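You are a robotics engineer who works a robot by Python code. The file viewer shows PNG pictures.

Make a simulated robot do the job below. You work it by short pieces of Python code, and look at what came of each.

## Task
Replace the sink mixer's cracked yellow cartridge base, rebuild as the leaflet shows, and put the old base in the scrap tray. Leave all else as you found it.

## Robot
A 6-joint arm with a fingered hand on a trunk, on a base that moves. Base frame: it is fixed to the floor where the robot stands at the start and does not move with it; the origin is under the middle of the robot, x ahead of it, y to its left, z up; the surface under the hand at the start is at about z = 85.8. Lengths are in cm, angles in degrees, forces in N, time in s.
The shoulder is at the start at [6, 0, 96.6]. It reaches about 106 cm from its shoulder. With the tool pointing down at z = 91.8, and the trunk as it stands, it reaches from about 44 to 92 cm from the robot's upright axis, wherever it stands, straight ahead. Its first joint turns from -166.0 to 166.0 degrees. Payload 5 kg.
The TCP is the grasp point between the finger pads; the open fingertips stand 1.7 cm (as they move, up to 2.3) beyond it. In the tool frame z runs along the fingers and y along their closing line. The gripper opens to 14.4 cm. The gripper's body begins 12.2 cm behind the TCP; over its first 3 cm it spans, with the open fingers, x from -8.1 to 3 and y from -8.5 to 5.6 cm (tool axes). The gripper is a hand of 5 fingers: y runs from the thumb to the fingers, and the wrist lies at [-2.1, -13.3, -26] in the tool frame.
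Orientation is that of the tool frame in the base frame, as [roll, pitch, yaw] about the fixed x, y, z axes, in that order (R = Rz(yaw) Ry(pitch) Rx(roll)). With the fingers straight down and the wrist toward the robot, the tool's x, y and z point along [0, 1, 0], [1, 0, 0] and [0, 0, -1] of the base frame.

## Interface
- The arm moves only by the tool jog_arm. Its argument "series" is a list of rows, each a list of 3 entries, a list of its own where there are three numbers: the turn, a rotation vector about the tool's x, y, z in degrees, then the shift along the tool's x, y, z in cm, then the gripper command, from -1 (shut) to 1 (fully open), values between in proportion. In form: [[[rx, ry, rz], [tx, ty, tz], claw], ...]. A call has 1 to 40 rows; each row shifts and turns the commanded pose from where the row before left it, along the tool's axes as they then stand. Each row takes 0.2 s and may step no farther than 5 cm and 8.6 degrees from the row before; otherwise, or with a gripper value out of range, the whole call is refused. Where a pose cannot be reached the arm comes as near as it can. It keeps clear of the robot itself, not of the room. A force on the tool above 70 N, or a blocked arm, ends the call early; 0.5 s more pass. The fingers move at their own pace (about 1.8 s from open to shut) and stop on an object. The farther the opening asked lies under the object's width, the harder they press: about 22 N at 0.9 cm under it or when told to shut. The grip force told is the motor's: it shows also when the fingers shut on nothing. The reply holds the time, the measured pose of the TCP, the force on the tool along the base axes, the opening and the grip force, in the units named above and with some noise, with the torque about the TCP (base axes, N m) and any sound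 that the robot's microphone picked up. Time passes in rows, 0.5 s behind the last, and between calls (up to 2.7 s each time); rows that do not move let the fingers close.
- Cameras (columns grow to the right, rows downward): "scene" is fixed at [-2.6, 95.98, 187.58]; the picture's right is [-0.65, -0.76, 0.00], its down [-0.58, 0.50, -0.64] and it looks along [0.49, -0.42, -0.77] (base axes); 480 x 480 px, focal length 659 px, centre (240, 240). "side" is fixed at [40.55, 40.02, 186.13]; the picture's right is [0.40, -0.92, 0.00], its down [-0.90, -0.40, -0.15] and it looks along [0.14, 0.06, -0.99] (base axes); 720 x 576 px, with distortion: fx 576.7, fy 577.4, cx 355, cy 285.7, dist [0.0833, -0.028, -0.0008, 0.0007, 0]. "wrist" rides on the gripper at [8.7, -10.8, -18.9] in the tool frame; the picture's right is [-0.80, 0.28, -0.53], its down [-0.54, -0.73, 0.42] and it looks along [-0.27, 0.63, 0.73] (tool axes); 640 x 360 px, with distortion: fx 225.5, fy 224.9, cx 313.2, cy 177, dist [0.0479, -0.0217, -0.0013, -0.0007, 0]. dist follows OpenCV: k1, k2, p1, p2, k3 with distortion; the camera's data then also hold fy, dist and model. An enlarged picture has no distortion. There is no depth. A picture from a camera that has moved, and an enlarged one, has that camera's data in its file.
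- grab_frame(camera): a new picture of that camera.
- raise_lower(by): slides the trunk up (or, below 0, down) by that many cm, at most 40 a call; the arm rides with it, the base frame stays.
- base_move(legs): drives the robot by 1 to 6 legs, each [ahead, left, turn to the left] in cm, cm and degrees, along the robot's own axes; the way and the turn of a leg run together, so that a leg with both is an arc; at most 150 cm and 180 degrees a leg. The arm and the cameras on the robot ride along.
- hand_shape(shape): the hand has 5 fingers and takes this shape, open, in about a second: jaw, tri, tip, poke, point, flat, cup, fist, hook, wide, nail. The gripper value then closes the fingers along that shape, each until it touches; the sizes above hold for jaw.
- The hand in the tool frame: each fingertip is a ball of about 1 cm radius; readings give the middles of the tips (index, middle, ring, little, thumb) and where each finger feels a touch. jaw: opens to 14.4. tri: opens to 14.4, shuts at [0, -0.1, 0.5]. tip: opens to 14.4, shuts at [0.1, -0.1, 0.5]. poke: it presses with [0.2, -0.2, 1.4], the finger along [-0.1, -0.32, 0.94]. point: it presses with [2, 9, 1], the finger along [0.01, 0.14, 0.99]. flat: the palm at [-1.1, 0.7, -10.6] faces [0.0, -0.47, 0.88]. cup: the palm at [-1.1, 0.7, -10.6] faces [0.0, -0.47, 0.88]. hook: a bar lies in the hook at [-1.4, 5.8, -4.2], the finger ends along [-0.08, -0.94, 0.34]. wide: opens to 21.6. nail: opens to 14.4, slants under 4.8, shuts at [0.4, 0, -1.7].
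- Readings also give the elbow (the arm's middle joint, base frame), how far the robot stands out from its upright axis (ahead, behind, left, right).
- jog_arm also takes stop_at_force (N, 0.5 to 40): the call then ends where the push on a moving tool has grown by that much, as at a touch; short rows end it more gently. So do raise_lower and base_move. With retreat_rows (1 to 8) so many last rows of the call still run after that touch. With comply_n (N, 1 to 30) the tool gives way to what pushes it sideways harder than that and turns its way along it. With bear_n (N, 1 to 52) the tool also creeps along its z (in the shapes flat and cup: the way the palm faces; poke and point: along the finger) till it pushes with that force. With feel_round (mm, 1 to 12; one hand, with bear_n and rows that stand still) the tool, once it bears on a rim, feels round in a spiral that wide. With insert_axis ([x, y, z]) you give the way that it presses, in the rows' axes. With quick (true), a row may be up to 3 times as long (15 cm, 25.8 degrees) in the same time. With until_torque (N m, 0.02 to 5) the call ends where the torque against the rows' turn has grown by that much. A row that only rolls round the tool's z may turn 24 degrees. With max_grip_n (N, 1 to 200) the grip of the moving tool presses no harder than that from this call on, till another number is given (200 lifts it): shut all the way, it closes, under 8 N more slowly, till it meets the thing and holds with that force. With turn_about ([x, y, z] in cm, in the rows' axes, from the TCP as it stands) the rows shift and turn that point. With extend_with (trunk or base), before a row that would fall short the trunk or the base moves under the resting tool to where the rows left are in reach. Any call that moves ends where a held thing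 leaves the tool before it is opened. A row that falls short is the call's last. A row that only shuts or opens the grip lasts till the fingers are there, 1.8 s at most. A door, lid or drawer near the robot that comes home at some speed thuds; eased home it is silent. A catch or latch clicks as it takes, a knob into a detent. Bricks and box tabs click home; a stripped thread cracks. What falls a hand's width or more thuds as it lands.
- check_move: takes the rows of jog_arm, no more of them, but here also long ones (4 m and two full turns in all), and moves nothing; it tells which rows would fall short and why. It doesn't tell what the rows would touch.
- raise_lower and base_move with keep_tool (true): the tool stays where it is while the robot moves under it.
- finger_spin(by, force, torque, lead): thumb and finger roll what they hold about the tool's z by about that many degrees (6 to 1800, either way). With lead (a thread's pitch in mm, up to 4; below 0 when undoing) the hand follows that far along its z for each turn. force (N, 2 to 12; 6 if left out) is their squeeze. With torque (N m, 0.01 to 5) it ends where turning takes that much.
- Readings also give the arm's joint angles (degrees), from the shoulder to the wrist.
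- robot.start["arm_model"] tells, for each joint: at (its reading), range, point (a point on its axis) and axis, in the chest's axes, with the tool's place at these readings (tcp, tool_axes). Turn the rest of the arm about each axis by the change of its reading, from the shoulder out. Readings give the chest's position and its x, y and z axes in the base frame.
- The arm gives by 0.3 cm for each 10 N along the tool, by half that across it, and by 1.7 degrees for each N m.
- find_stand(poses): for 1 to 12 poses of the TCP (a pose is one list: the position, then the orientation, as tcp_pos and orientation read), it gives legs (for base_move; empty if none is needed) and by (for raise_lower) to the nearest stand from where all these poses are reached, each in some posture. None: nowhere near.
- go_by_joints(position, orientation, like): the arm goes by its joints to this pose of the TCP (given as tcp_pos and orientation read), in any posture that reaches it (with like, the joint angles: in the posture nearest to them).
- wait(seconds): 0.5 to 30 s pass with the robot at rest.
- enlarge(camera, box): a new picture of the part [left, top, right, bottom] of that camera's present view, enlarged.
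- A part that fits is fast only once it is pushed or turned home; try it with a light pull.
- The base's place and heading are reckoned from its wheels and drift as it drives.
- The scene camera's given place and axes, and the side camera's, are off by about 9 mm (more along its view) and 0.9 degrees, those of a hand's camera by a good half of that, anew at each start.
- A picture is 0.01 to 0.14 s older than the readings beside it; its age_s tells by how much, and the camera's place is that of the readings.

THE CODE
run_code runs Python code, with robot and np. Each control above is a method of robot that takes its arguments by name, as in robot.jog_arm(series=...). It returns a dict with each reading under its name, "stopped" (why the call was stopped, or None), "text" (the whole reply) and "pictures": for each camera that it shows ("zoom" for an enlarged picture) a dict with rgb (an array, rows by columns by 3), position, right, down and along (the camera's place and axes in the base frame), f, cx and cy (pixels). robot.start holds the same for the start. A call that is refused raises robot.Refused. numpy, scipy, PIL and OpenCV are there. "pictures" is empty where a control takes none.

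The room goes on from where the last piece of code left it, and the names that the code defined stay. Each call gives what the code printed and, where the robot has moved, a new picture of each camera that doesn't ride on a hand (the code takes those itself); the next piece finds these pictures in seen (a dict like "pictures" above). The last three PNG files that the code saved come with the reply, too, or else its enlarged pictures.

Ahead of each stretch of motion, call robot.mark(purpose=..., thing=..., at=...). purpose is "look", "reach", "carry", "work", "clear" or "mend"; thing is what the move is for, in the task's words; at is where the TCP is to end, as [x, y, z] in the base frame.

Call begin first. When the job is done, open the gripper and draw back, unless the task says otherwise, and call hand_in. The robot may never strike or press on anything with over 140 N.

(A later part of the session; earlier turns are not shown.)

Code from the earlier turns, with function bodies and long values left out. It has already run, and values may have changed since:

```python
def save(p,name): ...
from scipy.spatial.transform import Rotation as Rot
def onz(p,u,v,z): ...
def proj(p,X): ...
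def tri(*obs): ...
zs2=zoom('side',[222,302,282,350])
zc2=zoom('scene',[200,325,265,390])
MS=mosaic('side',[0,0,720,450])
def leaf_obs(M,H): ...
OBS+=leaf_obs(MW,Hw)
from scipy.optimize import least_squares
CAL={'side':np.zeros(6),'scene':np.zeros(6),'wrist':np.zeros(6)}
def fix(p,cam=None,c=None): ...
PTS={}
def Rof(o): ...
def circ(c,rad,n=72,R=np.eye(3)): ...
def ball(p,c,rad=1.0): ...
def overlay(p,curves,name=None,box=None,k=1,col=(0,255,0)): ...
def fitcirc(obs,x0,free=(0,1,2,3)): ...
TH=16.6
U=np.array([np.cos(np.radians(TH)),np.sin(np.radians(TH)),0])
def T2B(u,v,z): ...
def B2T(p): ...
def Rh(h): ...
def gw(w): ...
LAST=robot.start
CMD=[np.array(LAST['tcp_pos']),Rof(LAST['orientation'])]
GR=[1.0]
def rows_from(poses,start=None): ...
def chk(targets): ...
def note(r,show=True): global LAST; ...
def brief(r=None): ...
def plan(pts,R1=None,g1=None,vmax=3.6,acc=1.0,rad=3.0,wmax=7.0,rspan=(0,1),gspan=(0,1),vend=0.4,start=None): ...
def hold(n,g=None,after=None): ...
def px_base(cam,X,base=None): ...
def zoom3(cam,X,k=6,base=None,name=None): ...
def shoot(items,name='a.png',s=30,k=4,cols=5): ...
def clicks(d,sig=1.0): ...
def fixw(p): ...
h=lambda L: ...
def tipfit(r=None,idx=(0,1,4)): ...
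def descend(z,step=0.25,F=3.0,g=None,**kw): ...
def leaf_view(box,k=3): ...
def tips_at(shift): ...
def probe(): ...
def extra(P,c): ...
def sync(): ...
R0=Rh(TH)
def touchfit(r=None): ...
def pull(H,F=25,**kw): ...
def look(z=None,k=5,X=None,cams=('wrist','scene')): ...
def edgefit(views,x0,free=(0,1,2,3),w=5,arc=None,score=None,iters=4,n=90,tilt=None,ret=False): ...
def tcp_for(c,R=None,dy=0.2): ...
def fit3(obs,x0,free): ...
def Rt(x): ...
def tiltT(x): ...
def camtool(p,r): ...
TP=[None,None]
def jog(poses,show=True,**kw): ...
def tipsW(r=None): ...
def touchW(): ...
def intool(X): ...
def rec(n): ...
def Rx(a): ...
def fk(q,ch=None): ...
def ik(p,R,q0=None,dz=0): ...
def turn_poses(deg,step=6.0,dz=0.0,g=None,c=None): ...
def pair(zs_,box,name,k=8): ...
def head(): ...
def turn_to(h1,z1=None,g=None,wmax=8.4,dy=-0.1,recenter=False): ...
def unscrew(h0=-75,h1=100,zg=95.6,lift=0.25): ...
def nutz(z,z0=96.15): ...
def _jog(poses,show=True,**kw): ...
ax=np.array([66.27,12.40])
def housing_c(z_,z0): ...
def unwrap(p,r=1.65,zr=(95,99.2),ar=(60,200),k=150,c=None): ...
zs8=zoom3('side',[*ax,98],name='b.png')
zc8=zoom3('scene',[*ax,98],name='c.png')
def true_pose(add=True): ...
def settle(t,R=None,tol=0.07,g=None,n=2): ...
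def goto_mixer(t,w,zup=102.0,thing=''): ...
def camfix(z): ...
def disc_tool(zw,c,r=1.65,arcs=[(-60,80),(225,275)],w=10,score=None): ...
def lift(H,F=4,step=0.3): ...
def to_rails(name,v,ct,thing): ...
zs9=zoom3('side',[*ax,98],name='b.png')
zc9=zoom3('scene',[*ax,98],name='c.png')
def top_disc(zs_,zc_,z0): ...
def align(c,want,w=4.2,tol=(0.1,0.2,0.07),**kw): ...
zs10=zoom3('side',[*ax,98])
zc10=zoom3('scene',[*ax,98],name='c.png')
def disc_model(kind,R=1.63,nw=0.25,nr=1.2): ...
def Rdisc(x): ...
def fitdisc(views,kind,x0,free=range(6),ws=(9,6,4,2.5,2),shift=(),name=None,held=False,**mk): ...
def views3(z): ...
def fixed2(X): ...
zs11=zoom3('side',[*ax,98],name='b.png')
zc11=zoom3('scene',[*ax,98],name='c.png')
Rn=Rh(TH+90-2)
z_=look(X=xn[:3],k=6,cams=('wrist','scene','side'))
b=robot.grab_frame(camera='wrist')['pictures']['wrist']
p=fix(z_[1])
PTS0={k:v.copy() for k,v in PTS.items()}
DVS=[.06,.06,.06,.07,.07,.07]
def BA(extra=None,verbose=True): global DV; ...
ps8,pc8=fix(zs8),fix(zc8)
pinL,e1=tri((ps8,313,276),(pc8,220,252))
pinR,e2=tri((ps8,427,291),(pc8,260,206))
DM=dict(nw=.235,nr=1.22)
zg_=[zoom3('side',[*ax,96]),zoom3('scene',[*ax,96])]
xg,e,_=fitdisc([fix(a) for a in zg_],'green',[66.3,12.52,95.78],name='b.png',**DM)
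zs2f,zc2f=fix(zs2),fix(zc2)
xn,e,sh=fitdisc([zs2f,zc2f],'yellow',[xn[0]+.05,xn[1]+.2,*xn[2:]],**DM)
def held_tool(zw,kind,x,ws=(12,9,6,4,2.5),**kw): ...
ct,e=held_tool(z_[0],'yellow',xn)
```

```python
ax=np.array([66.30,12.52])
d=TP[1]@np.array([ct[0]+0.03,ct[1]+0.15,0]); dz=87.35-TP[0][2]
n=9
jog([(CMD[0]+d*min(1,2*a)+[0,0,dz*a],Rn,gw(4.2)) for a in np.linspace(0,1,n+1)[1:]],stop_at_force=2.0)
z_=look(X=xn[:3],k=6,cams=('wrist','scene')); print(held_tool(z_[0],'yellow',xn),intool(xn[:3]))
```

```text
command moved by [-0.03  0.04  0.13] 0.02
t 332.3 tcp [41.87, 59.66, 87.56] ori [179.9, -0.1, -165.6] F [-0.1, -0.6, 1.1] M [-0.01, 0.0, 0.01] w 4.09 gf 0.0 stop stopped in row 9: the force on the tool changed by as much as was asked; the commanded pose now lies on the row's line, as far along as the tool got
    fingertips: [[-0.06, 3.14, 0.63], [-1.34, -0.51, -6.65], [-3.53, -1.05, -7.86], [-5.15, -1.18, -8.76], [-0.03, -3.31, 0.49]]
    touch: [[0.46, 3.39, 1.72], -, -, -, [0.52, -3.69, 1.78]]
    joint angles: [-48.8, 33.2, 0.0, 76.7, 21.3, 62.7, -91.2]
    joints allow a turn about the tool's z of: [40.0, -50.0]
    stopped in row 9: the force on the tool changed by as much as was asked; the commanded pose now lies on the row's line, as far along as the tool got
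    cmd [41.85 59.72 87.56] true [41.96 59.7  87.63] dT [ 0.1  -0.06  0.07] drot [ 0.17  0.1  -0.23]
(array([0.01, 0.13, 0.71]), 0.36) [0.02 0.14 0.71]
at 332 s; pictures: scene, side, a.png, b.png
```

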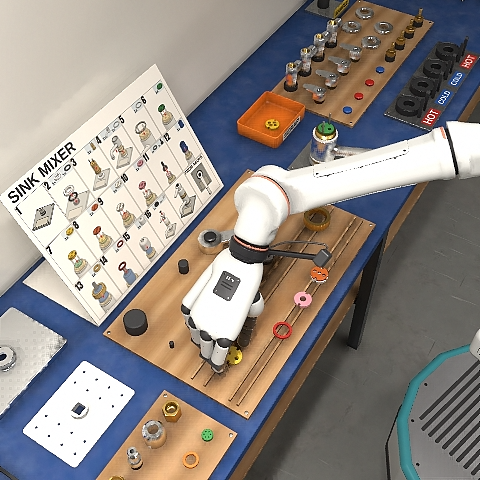

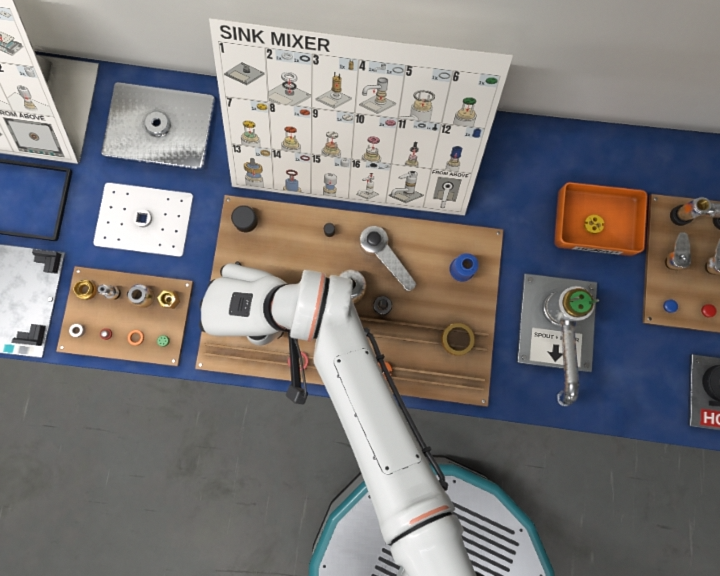

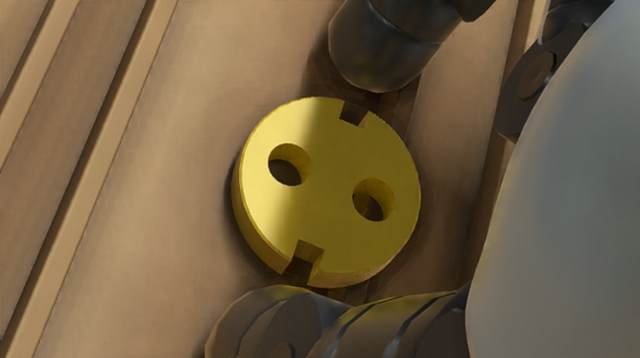

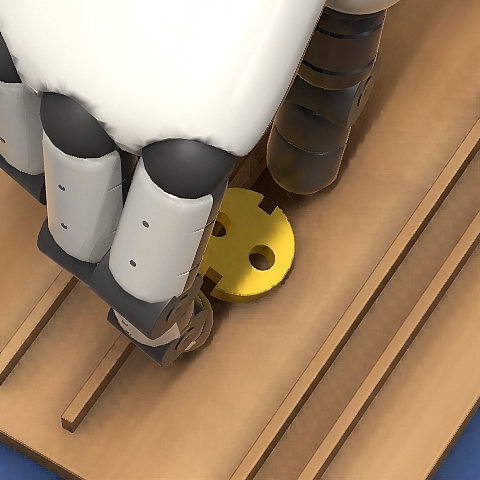

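```python
jog(hold(4,-1),max_grip_n=5); print(touchW())
z_=look(X=xn[:3],k=6,cams=('wrist','scene'))
x,e,sh=fitdisc([camfix(z_[0])],'yellow',xn+[0.08,-.27,0,0,0,0],free=(0,1,3,4,5),ws=(12,9,6,4,2.5),name='c.png',**DM); print(x,e,intool(x[:3]))
```

```text
t 333.6 tcp [41.85, 59.66, 87.6] ori [179.8, -0.1, -165.6] F [-1.1, -0.9, 1.1] M [0.03, -0.01, -0.01] w 2.48 gf 4.9 stop None
    mean force: [-0.34, 0.37, 1.15]
    fingertips: [[-0.04, 2.34, 0.67], [-1.26, -0.46, -7.28], [-3.48, -1.06, -8.33], [-5.04, -1.07, -9.31], [-0.01, -2.7, 0.42]]
    touch: [[0.01, 1.6, 0.69], -, -, -, [-0.13, -1.63, 0.7]]
    joint angles: [-48.8, 33.2, 0.0, 76.7, 21.4, 62.7, -91.2]
    joints allow a turn about the tool's z of: [40.0, -50.0]
    cmd [41.85 59.73 87.56] true [41.94 59.7  87.67] dT [ 0.08 -0.06  0.1 ] drot [ 0.24  0.09 -0.23]
[array([41.53, 61.25, 86.98]), None, None, None, array([42.47, 58.16, 86.96])]
[ 41.95  59.71  86.92   1.01 -17.77  -1.07] 0.58 [-0.02 -0.    0.74]
at 334 s; pictures: scene, side, a.png, b.png, c.png
```

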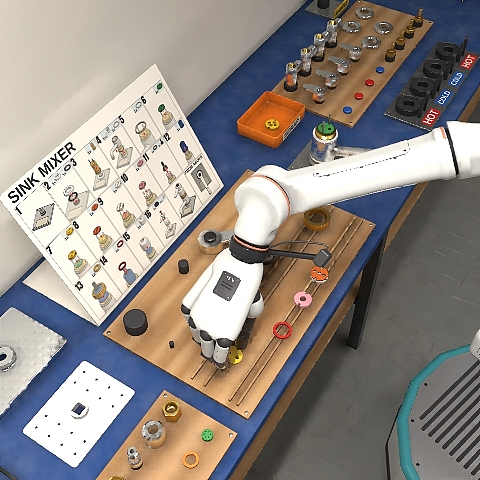

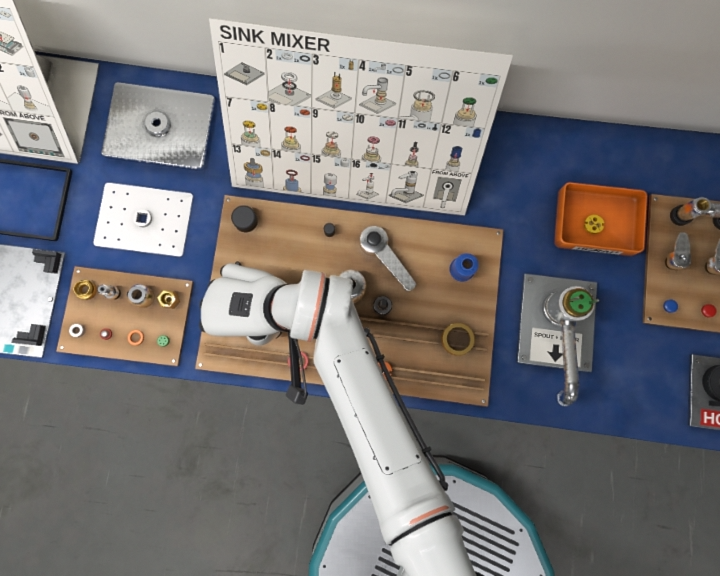

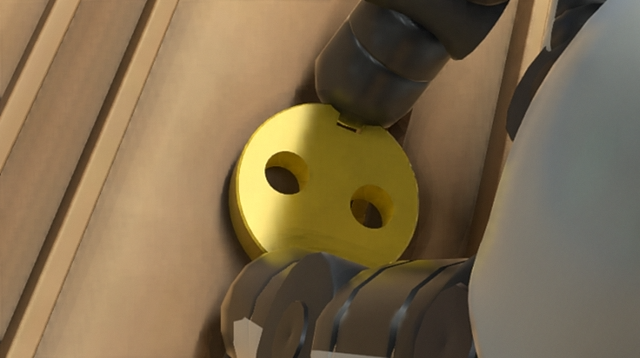

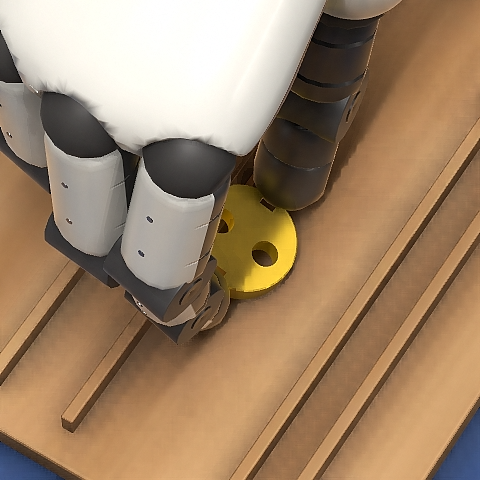

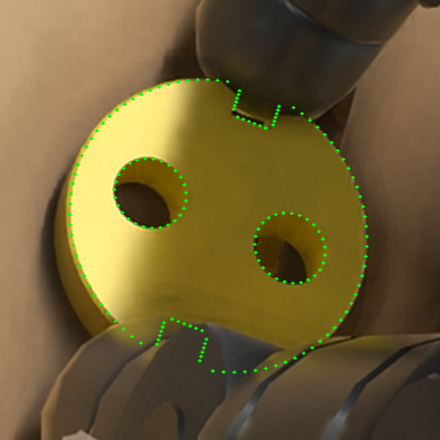

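```python
pS=fix(MS)
ru=[B2T(onz(pS,a[0]*2,a[1]*2,86.47))[0] for a in((427,599),(423,629),(413,688),(410,707))]; print(ru)
um=(ru[0]+ru[1])/2
robot.mark(purpose='carry',thing='new yellow base',at=T2B(um,45.2,87.9).tolist())
a=B2T(CMD[0]); du=um-B2T(x[:3])[0]; R90=Rh(TH+90-0.8)
jog(plan([CMD[0]+[0,0,1.5],CMD[0]+du*U+[0,0,1.5],CMD[0]+du*U+[0,0,1.05]],R90,vmax=0.5,acc=0.3,vend=0.15,rad=0.5),stop_at_force=4)
z_=look(X=TP[0]-[0,0,.7],k=6,cams=('wrist','scene'))
x0=np.r_[TP[0]+TP[1]@[-0.02,0,0.74],0,-17,0]
x,e,sh=fitdisc([camfix(z_[0]),fix(z_[1])],'yellow',x0,ws=(12,9,6,4,2.5),name='c.png',**DM); print(x,e,intool(x[:3]),B2T(x[:3]))
```

```text
[np.float64(61.10331502909622), np.float64(58.48016071805153), np.float64(53.36156779864483), np.float64(51.73330498877224)]
t 336.0 tcp [44.25, 60.46, 88.78] ori [180.0, -0.4, -164.3] F [0.2, 0.2, -0.3] M [0.02, 0.03, -0.02] w 2.42 gf 3.0 stop None
    fingertips: [[0.08, 2.34, 0.58], [-1.22, -0.48, -7.56], [-3.54, -0.78, -8.75], [-5.22, -1.03, -9.39], [-0.01, -2.58, 0.47]]
    touch: [[0.04, 1.61, 0.59], -, -, -, [0.02, -1.78, 0.71]]
    joint angles: [-47.6, 37.4, 0.0, 68.4, 18.1, 68.9, -92.5]
    joints allow a turn about the tool's z of: [150.0, -40.0]
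    cmd [44.27 60.46 88.6 ] true [44.3  60.45 88.8 ] dT [ 0.03 -0.01  0.2 ] drot [ 0.01  0.41 -0.02]
[ 44.28  60.47  88.03   1.9  -15.7    0.93] 0.58 [0.01 0.03 0.77] [59.71 45.3  88.03]
at 336 s; pictures: scene, side, a.png, b.png, c.png
```

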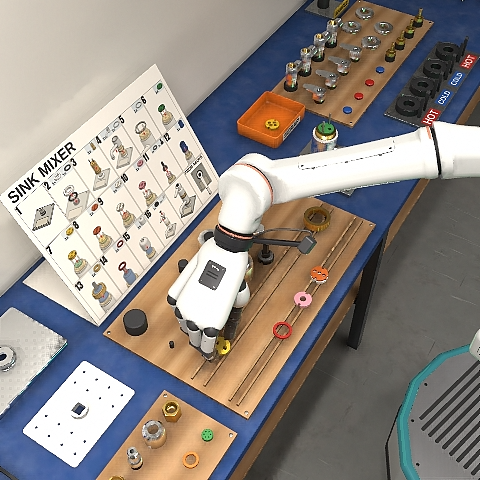

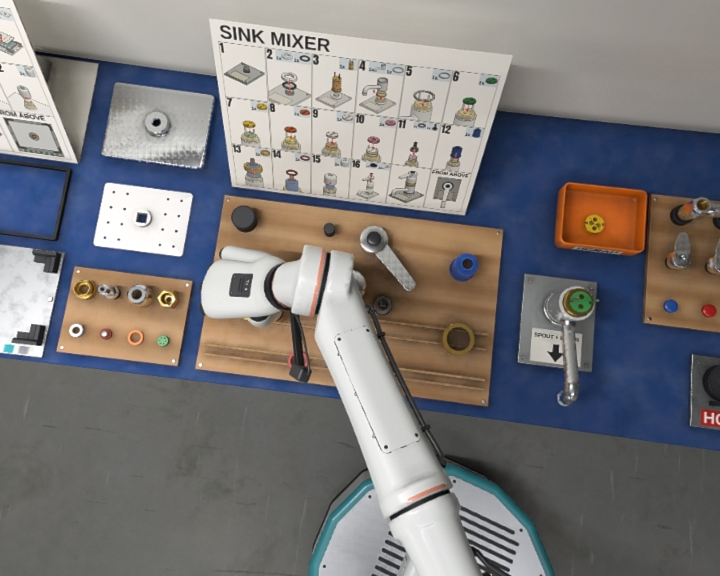

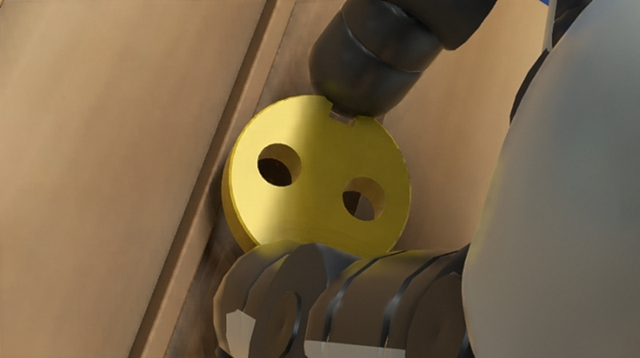

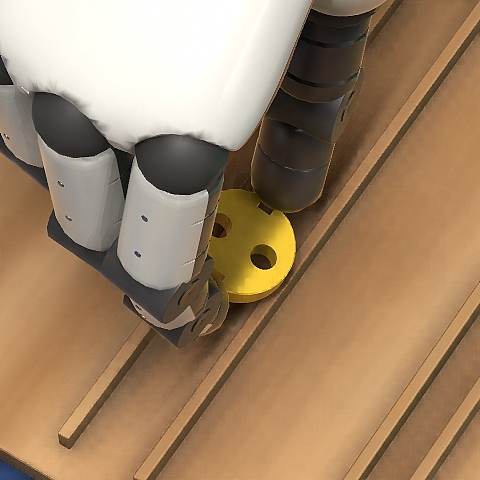

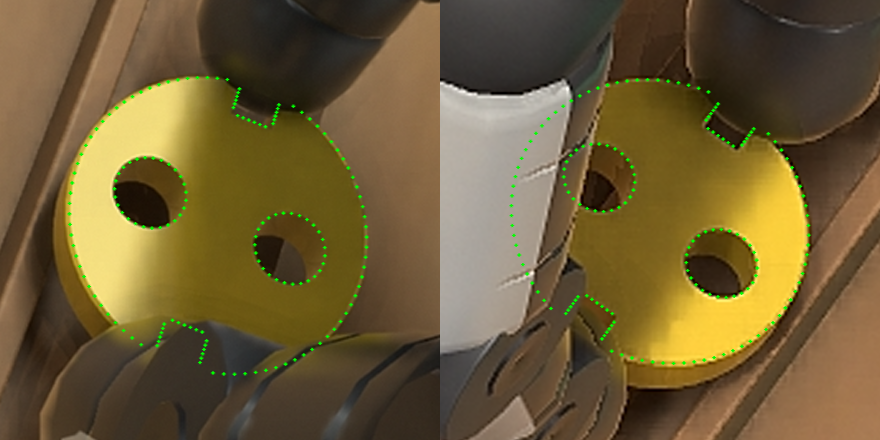

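```python
jog([(CMD[0]+T2B(0.06,0,0)+[0,0,-0.88*a],CMD[1],-1) for a in np.linspace(0,1,9)[1:]],stop_at_force=3)
z_=look(X=TP[0]-[0,0,.7],k=6,cams=('wrist','scene'))
x0=np.r_[TP[0]+TP[1]@[-0.02,0,0.74],0,-3,0]
x,e,sh=fitdisc([camfix(z_[0]),fix(z_[1])],'yellow',x0,ws=(14,9,6,4,2.5),name='c.png',**DM); print(x,e,intool(x[:3]),B2T(x[:3]))
```

```text
command moved by [-0.01 -0.03  0.13] 0.04
t 338.4 tcp [44.21, 60.61, 87.81] ori [180.0, -0.4, -164.3] F [-0.4, -0.7, 1.5] M [0.03, -0.01, -0.01] w 2.68 gf 4.0 stop stopped in row 8: the force on the tool changed by as much as was asked; the commanded pose now lies on the row's line, as far along as the tool got
    fingertips: [[-0.02, 2.28, 0.55], [-1.24, -0.48, -7.67], [-3.52, -0.82, -8.81], [-5.18, -0.91, -9.6], [0.08, -2.56, 0.39]]
    touch: [[0.05, 1.47, 0.64], -, -, -, [0.13, -1.69, 0.72]]
    joint angles: [-47.7, 37.9, 0.0, 68.8, 18.7, 67.9, -92.8]
    joints allow a turn about the tool's z of: [150.0, -40.0]
    stopped in row 8: the force on the tool changed by as much as was asked; the commanded pose now lies on the row's line, as far along as the tool got
    cmd [44.33 60.44 87.85] true [44.24 60.64 87.88] dT [-0.02  0.21  0.03] drot [ 0.03  0.36 -0.07]
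[44.19 60.59 87.25  0.7   0.13 -0.32] 0.49 [ 0.06 -0.03  0.63] [59.66 45.44 87.25]
at 338 s; pictures: scene, side, a.png, b.png, c.png
```

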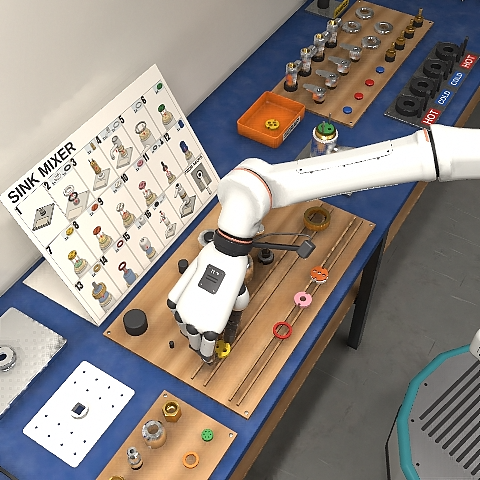

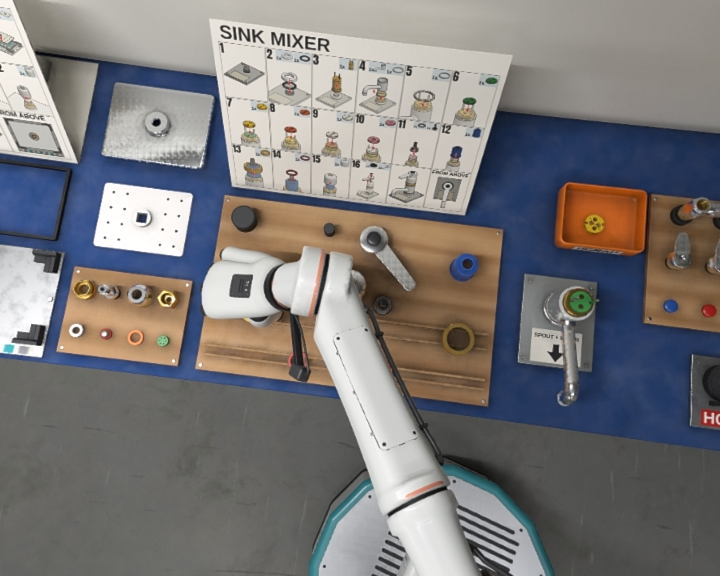

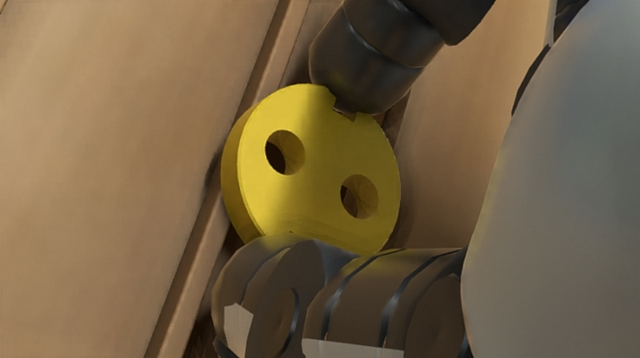

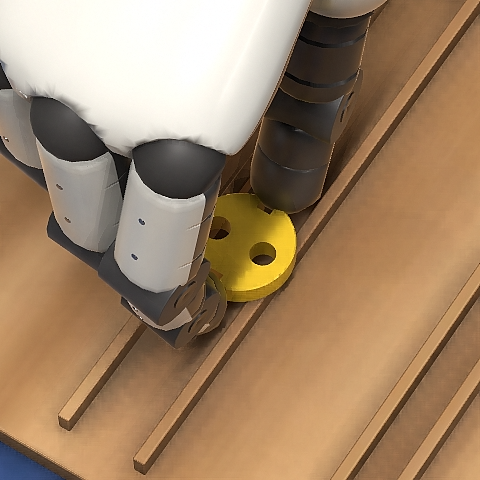

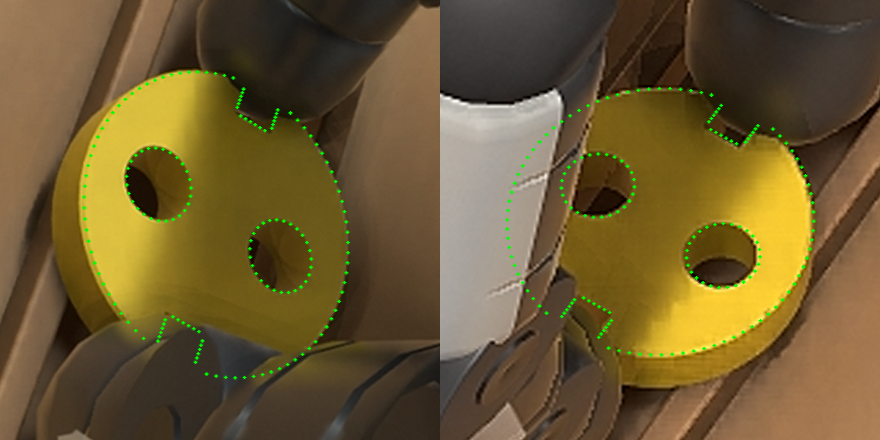

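```python
robot.mark(purpose='reach',thing='new yellow base',at=[x[0],x[1],87.75])
jog([(CMD[0],CMD[1],gw(w)) for w in (3.3,4.0,4.8)],show=False)
want=np.array([0.05,-0.15,0.5])
t=np.r_[x[:2],87.2]-R0@want
p0=CMD[0].copy(); h0=head(); p_=[]
for a in (0.4,0.9): p_.append((p0+[0,0,a],CMD[1],GR[0]))
s=np.cumsum(np.minimum(1,np.minimum(np.arange(1,15),np.arange(14,0,-1))/2.5)); s/=s[-1]
for i,a in enumerate(s): p_.append((p0+(t-p0)*[a,a,0]+[0,0,1.3 if i<11 else 1.1],Rh(h0+(TH-h0)*a),GR[0]))
jog(p_)
def see_disc(kind,x0,name='c.png',cams=('wrist','scene'),held=False,ws=(12,9,6,4,2.5,2),free=range(6)):
    z=look(X=np.array(x0[:3]),k=6,cams=cams); vs=[camfix(a) if a['cam']=='wrist' else fix(a) for a in z]
    sh=(0,) if len(cams)==3 else ()
    x,e,s=fitdisc(vs,kind,x0,ws=ws,name=name,held=held,shift=sh,free=free,**DM); print('   ',kind,x,'err',e,'tool',intool(x[:3]),'T',B2T(x[:3]),s.ravel()); return x,z
x,z_=see_disc('yellow',[x[0],x[1],87.2,0,0,0])
```

```text
t 344.4 tcp [44.19, 60.66, 88.99] ori [179.8, -0.2, 106.4] F [-1.8, 0.3, 0.2] M [0.0, 0.01, 0.01] w 4.78 gf 0.1 stop None
    fingertips: [[-0.01, 3.43, 0.58], [-1.21, -0.54, -6.71], [-3.48, -0.91, -7.79], [-5.12, -1.22, -8.81], [0.02, -3.51, 0.35]]
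    joint angles: [-64.6, 28.8, 0.0, 81.6, -52.0, 56.9, 52.7]
    joints allow a turn about the tool's z of: [60.0, -120.0]
    cmd [44.35 60.58 88.95] true [44.26 60.6  88.98] dT [-0.09  0.05  0.03] drot [ 0.15 -0.28 -0.21]
    yellow [44.25 60.57 87.23 -1.78  0.72 -1.86] err 0.47 tool [-0.03 -0.02  1.75] T [59.71 45.4  87.23] []
at 344 s; pictures: scene, side, a.png, b.png, c.png
```

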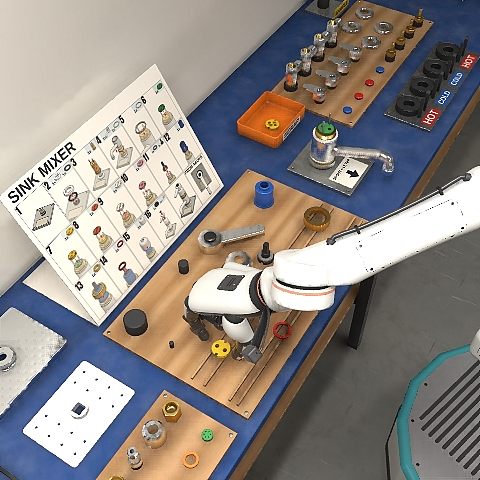

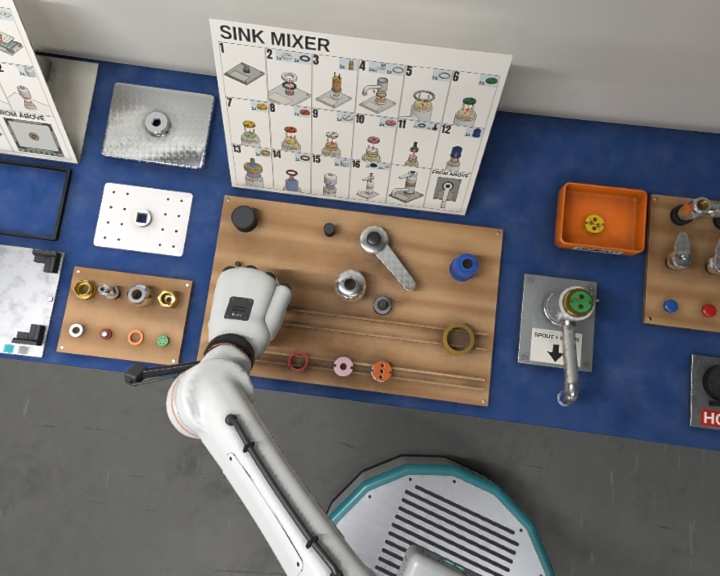

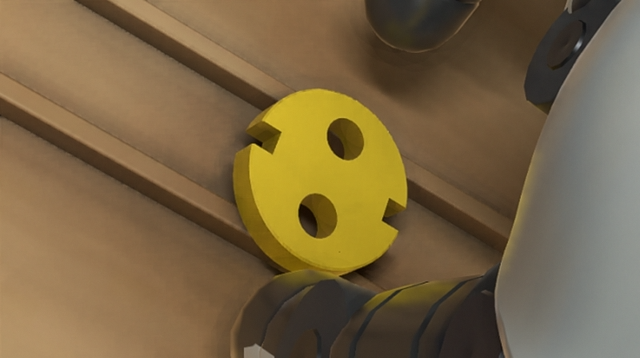

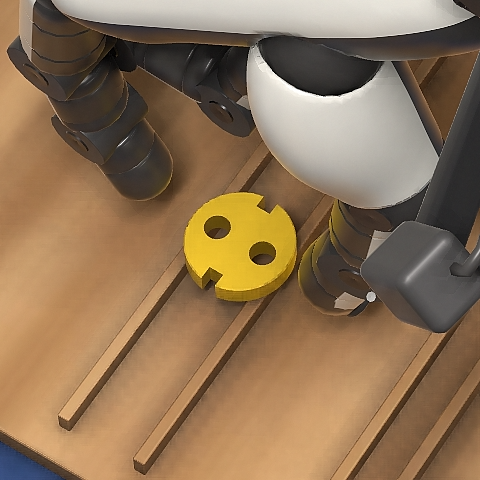

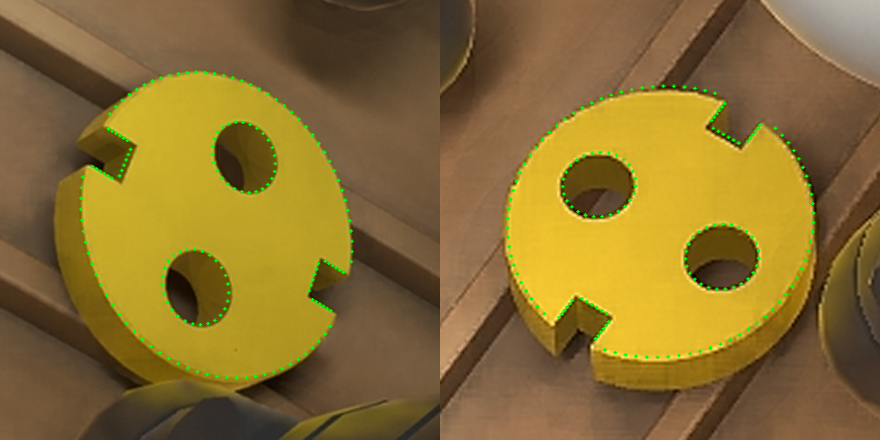

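```python
def move_in(ct,want,R=None,w=4.2,n=4,F=2.5):
    d=TP[1]@(np.array(ct)-want); R=CMD[1] if R is None else R; p0=CMD[0].copy()
    return jog([(p0+d*[min(1,1.5*a),min(1,1.5*a),a],R,gw(w)) for a in np.linspace(0,1,n+1)[1:]],stop_at_force=F,show=False)
want=np.array([0.05,-0.12,0.5])
move_in(intool(x[:3]),want,Rh(TH-1.2)); print(LAST['stopped'],LAST.get('touch'))
x,z_=see_disc('yellow',[*x[:3],0,0,x[5]])
```

```text
None None
    yellow [44.14 60.7  87.47 -0.67  1.59 -1.4 ] err 0.37 tool [ 0.19 -0.23  0.27] T [59.64 45.56 87.47] []
at 346 s; pictures: scene, side, a.png, b.png, c.png
```

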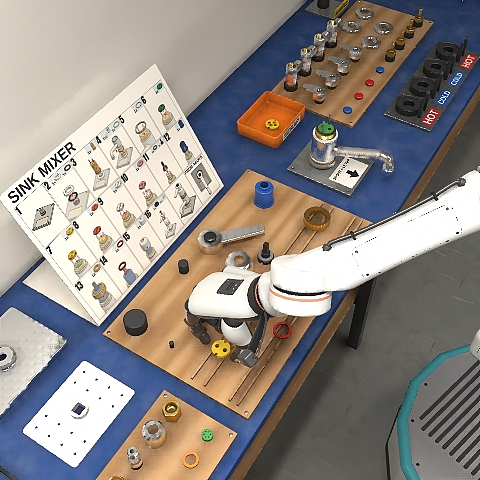

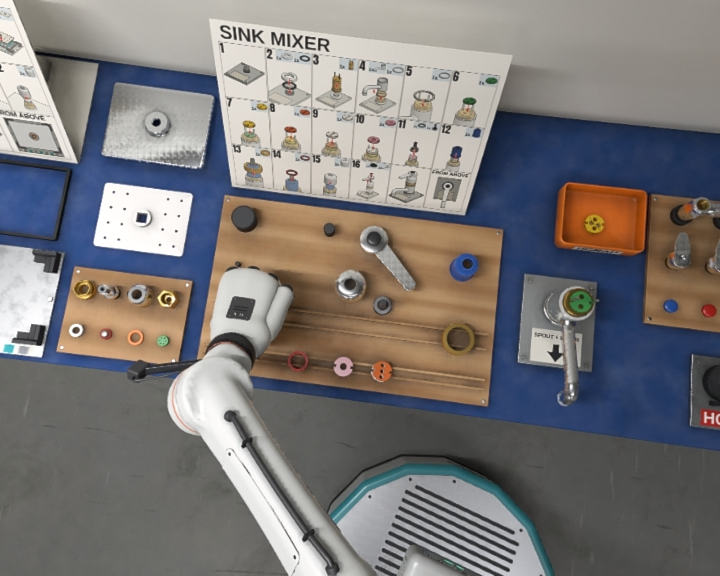

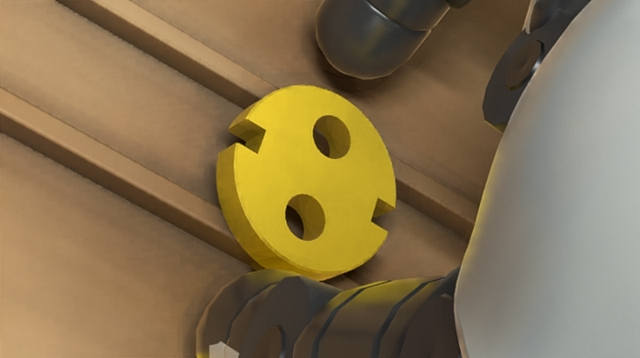

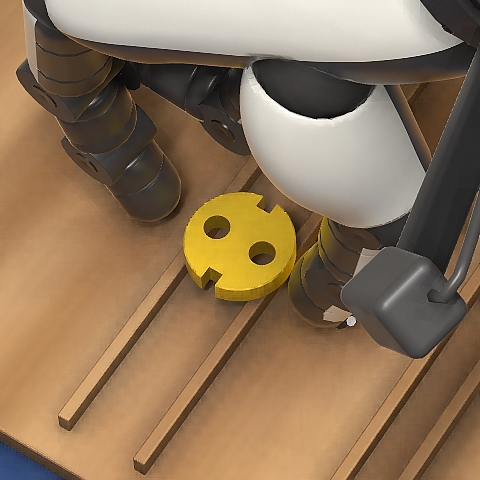

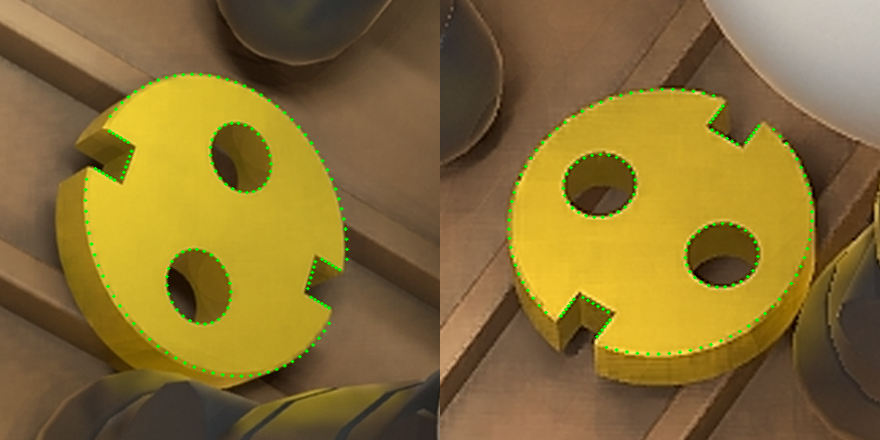

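```python
print(held_tool(z_[0],'yellow',[44.25,60.57,87.22,0,0,-1.5]))
jog(hold(4,-1),max_grip_n=6); print(touchW())
robot.mark(purpose='carry',thing='new yellow base',at=[*ax,97.0])
jog([(CMD[0]+[0,0,d],CMD[1],-1) for d in (0.15,0.4,0.8,1.4)],show=False)
z_=look(X=TP[0]-[0,0,.5],k=6,cams=('wrist',)); print(LAST.get('touch'),LAST['grip_force'])
x,e,_=fitdisc([camfix(z_[0])],'yellow',[*(TP[0]+TP[1]@[0.06,-0.1,0.52]),0,0,-1.5],free=(0,1,3,4,5),held=True,name='c.png',**DM); print(x,e,intool(x[:3]))
```

```text
(array([ 0.08, -0.09,  0.51]), 0.58)
t 347.6 tcp [44.33, 60.59, 87.77] ori [-180.0, 0.2, 105.3] F [0.2, -0.6, -0.1] M [-0.01, 0.02, 0.02] w 2.76 gf 6.4 stop None
    mean force: [-0.02, -0.22, 0.03]
    fingertips: [[0.02, 2.45, 0.63], [-1.18, -0.59, -8.09], [-3.59, -0.85, -9.25], [-5.23, -0.78, -9.87], [-0.02, -2.57, 0.38]]
    touch: [[0.11, 1.81, 0.59], -, -, -, [-0.02, -1.56, 0.43]]
    joint angles: [-64.7, 30.0, 0.0, 81.5, -52.6, 57.2, 54.2]
    joints allow a turn about the tool's z of: [60.0, -130.0]
    cmd [44.48 60.54 87.71] true [44.39 60.6  87.75] dT [-0.07  0.09  0.03] drot [-0.21  0.02 -0.06]
[array([46.11, 61.18, 87.16]), None, None, None, array([42.89, 60.17, 87.32])]
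[[0.01, 1.69, 0.54], None, None, None, [0.04, -1.54, 0.5]] 5.9
[44.55 60.49 88.61  0.39  0.17 -0.51] 0.27 [0.04 0.15 0.52]
at 349 s; pictures: scene, side, a.png, c.png
```

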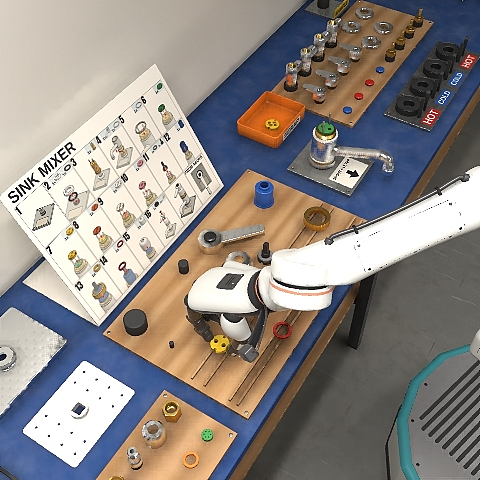

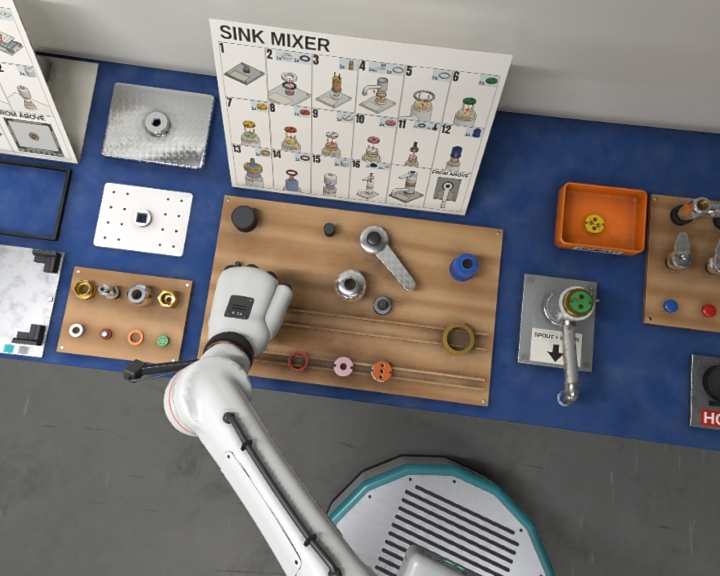

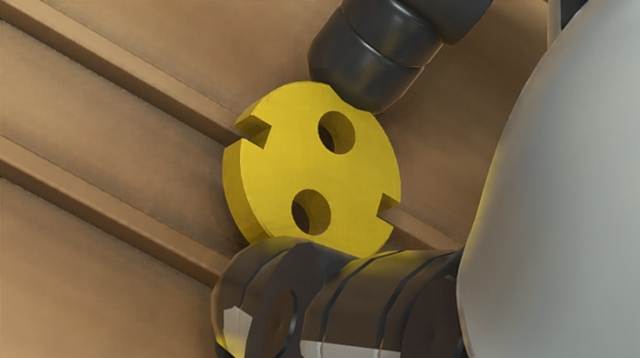

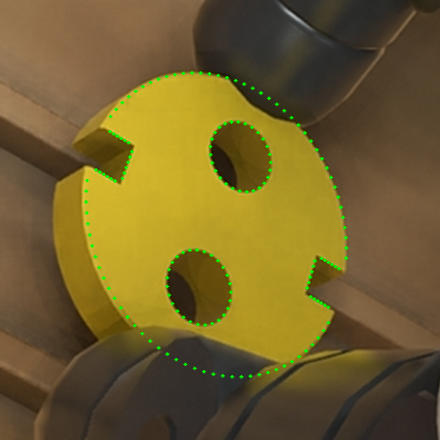

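```python
def to_pins(x,zb,th,thing,zup=102.5):
    """carry the held disc (pose x) to the pins, its underside at zb"""
    ct=intool(x[:3]); R=Rh(head()-x[5]+0.1); t=np.array([*ax,zb+th])-R@ct
    robot.mark(purpose='carry',thing=thing,at=t.tolist()); a=B2T(CMD[0])
    jog(plan([[CMD[0][0],CMD[0][1],96.5],T2B(a[0]+0.75*(67-a[0]),4,zup),[t[0],t[1],zup],t],R,rad=[5,5,1.6],acc=0.6,vmax=3.2,vend=0.25))
    return np.r_[TP[0]+TP[1]@ct,0,0,0]
x0=to_pins(x,99.35,0.7,'new yellow base')
x,z_=see_disc('yellow',x0,cams=('wrist','scene','side'),held=True,name='d.png'); print('off',B2T(x[:3]-[*ax,0]))
```

```text
t 354.0 tcp [66.12, 12.37, 100.45] ori [-180.0, 0.4, 106.0] F [0.5, 0.1, -0.4] M [0.0, -0.07, 0.02] w 2.76 gf 5.6 stop None
    fingertips: [[0.02, 2.45, 0.63], [-1.24, -0.34, -8.3], [-3.61, -0.76, -9.29], [-5.22, -0.72, -10.01], [-0.02, -2.57, 0.38]]
    touch: [[0.07, 1.76, 0.55], -, -, -, [-0.01, -1.53, 0.44]]
    joint angles: [-8.1, 5.4, 0.0, 96.8, -5.6, 47.9, -24.2]
    joints allow a turn about the tool's z of: [120.0, -100.0]
    cmd [ 66.17  12.45 100.56] true [ 66.14  12.4  100.48] dT [-0.04 -0.04 -0.08] drot [-0.33 -0.   -0.05]
    yellow [ 66.19  12.5  100.05   0.43   0.84   0.15] err 0.24 tool [0.09 0.07 0.43] T [ 67.    -6.93 100.05] [ 1.05 -1.8 ]
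off [ -0.12   0.02 100.05]
at 354 s; pictures: scene, side, b.png, c.png, d.png
```

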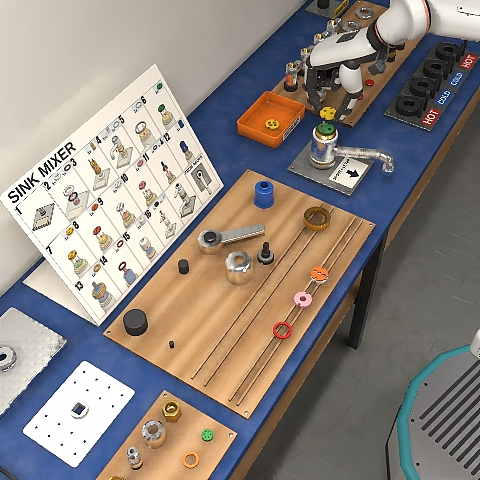

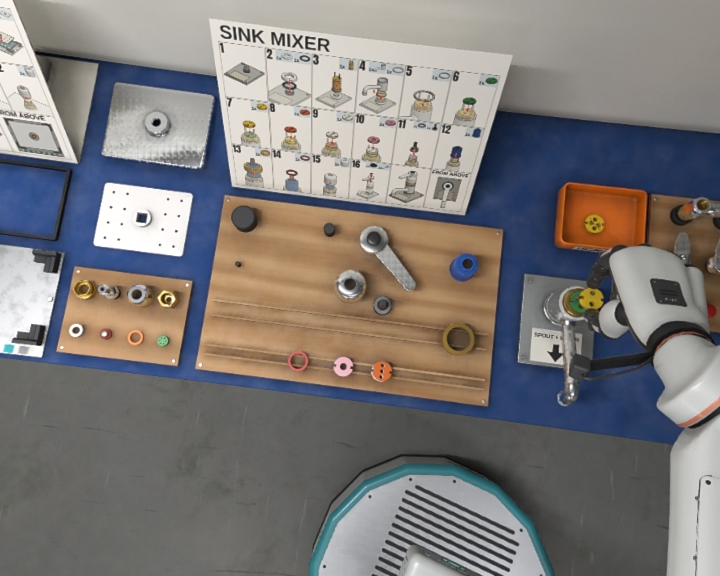

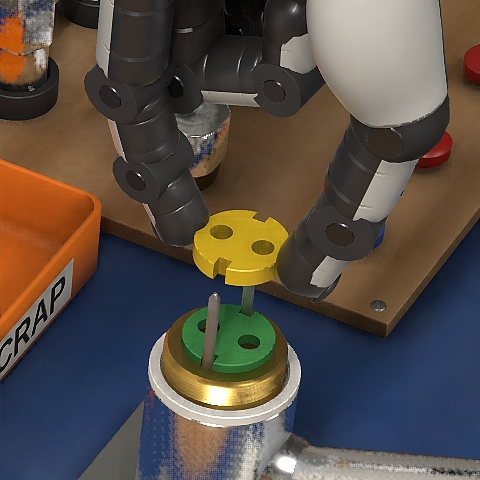

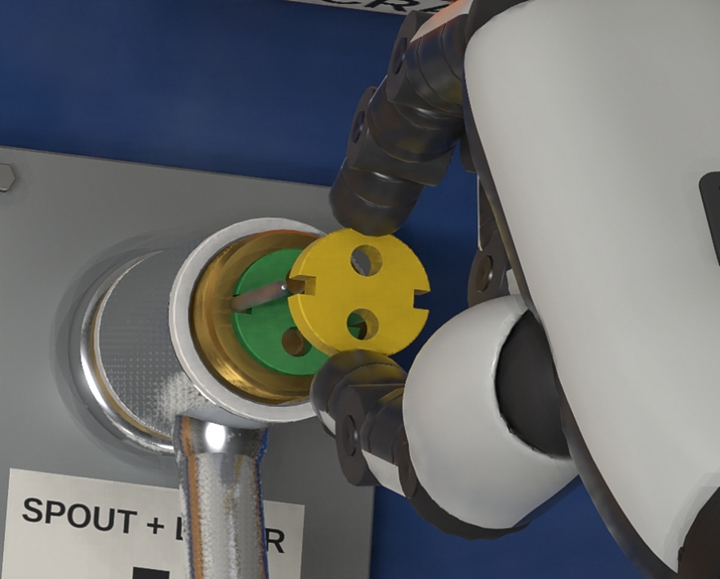

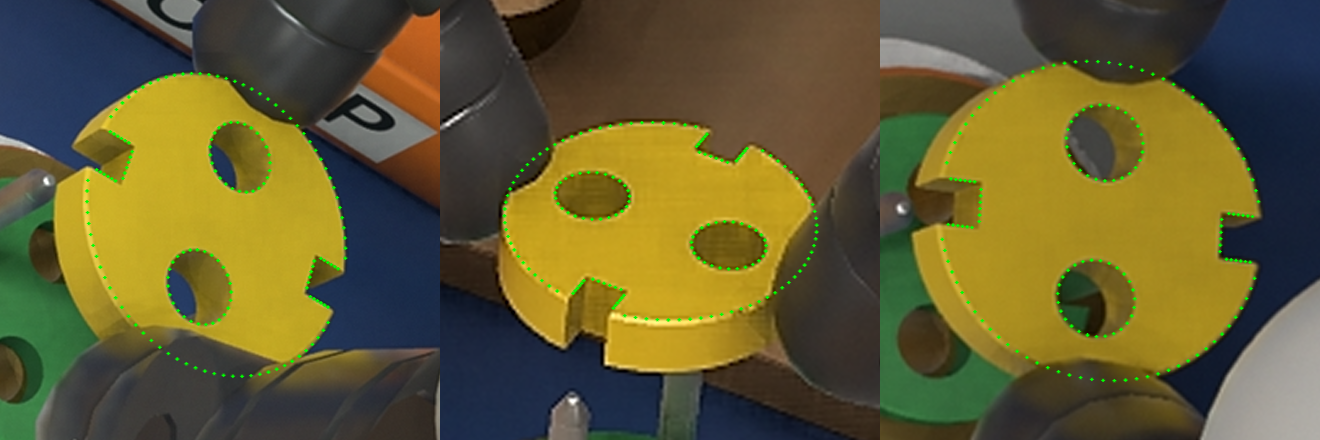

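```python
def nudge(x,ztop,n=3,F=2.5,yaw=True,gain=1.0):
    d=np.r_[gain*(ax-x[:2]),ztop-x[2]]; p0=CMD[0].copy(); R=CMD[1]
    if yaw and abs(x[5])>0.7: R=Rot.from_euler('z',-x[5],degrees=True).as_matrix()@R
    r=jog([(p0+d*[1,1,a],R,GR[0]) for a in np.linspace(0,1,n+1)[1:]],stop_at_force=F,show=False)
    print('   F',r['ft_force'],r['stopped'],'grip',r['grip_force'],[l for l in r['text'].split('\n') if 'heard' in l])
    return np.r_[x[:3]+CMD[0]-p0,x[3],x[4],0 if yaw and abs(x[5])>0.7 else x[5]]
def chk3(kind,x0):
    x,z=see_disc(kind,x0,cams=('wrist','scene','side'),held=True,name='d.png'); print('   off',B2T(x[:3]-[*ax,0])); return x
robot.mark(purpose='work',thing='new yellow base',at=[*ax,96.95])
x=chk3('yellow',nudge(x,99.55))
```

```text
F [0.2, -0.1, -0.2] None grip 6.3 []
    yellow [66.34 12.57 99.65  0.4   0.41  0.15] err 0.25 tool [0.02 0.11 0.48] T [67.16 -6.9  99.65] [-1.07 -2.32]
   off [ 0.05  0.04 99.65]
at 355 s; pictures: scene, side, b.png, c.png, d.png
```

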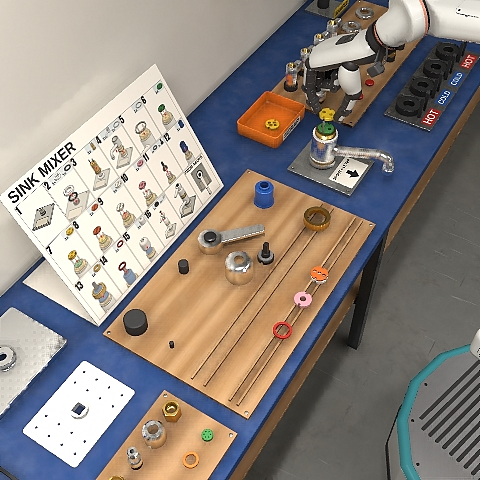

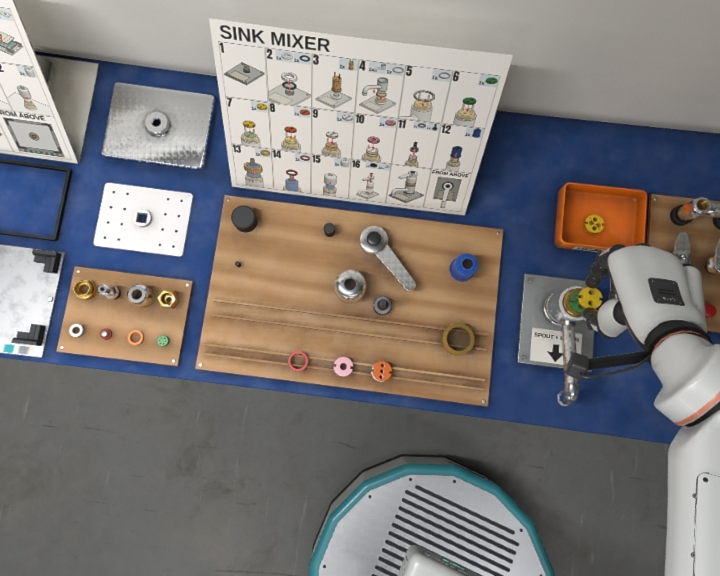

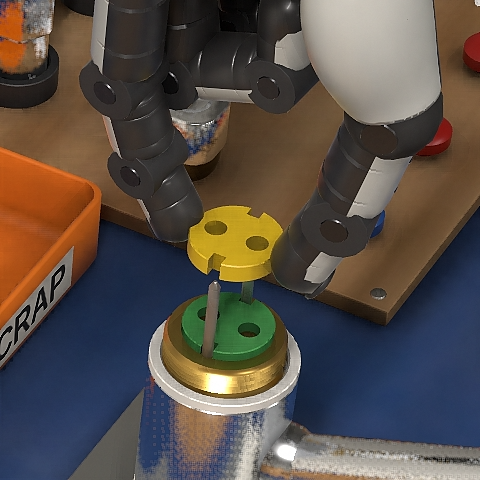

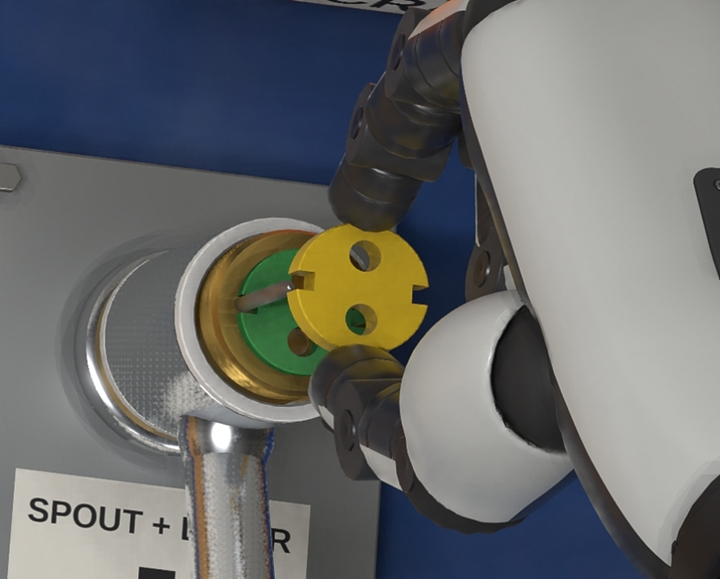

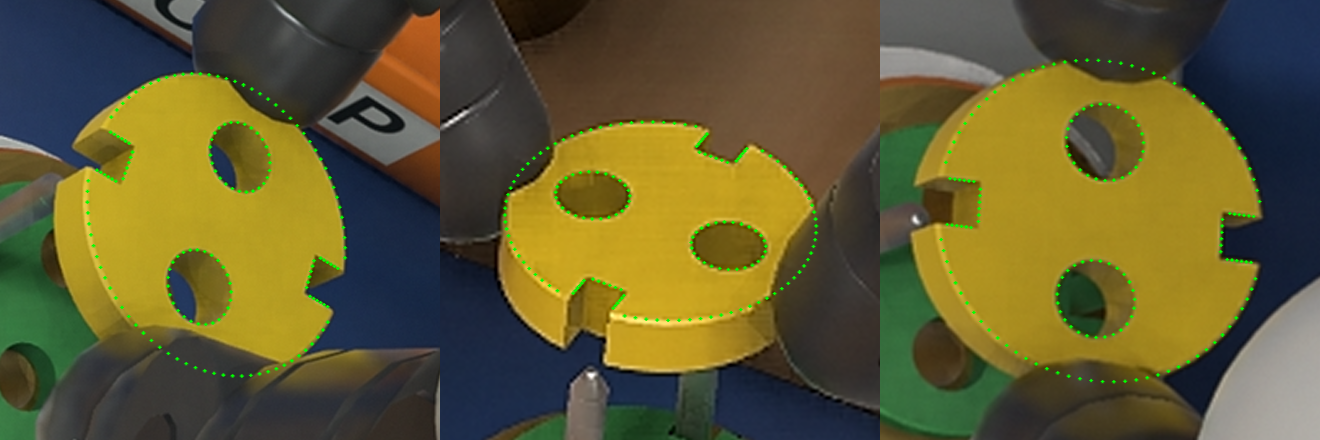

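```python
x=chk3('yellow',nudge(x,98.2,n=8,gain=0.7))
```

```text
F [-0.5, -0.1, 0.4] None grip 5.8 []
    yellow [66.32 12.54 98.1   0.82  1.31  0.06] err 0.25 tool [0.09 0.12 0.45] T [67.13 -6.93 98.1 ] [ 0.94 -0.31]
   off [ 0.02  0.01 98.1 ]
at 357 s; pictures: scene, side, b.png, c.png, d.png
```

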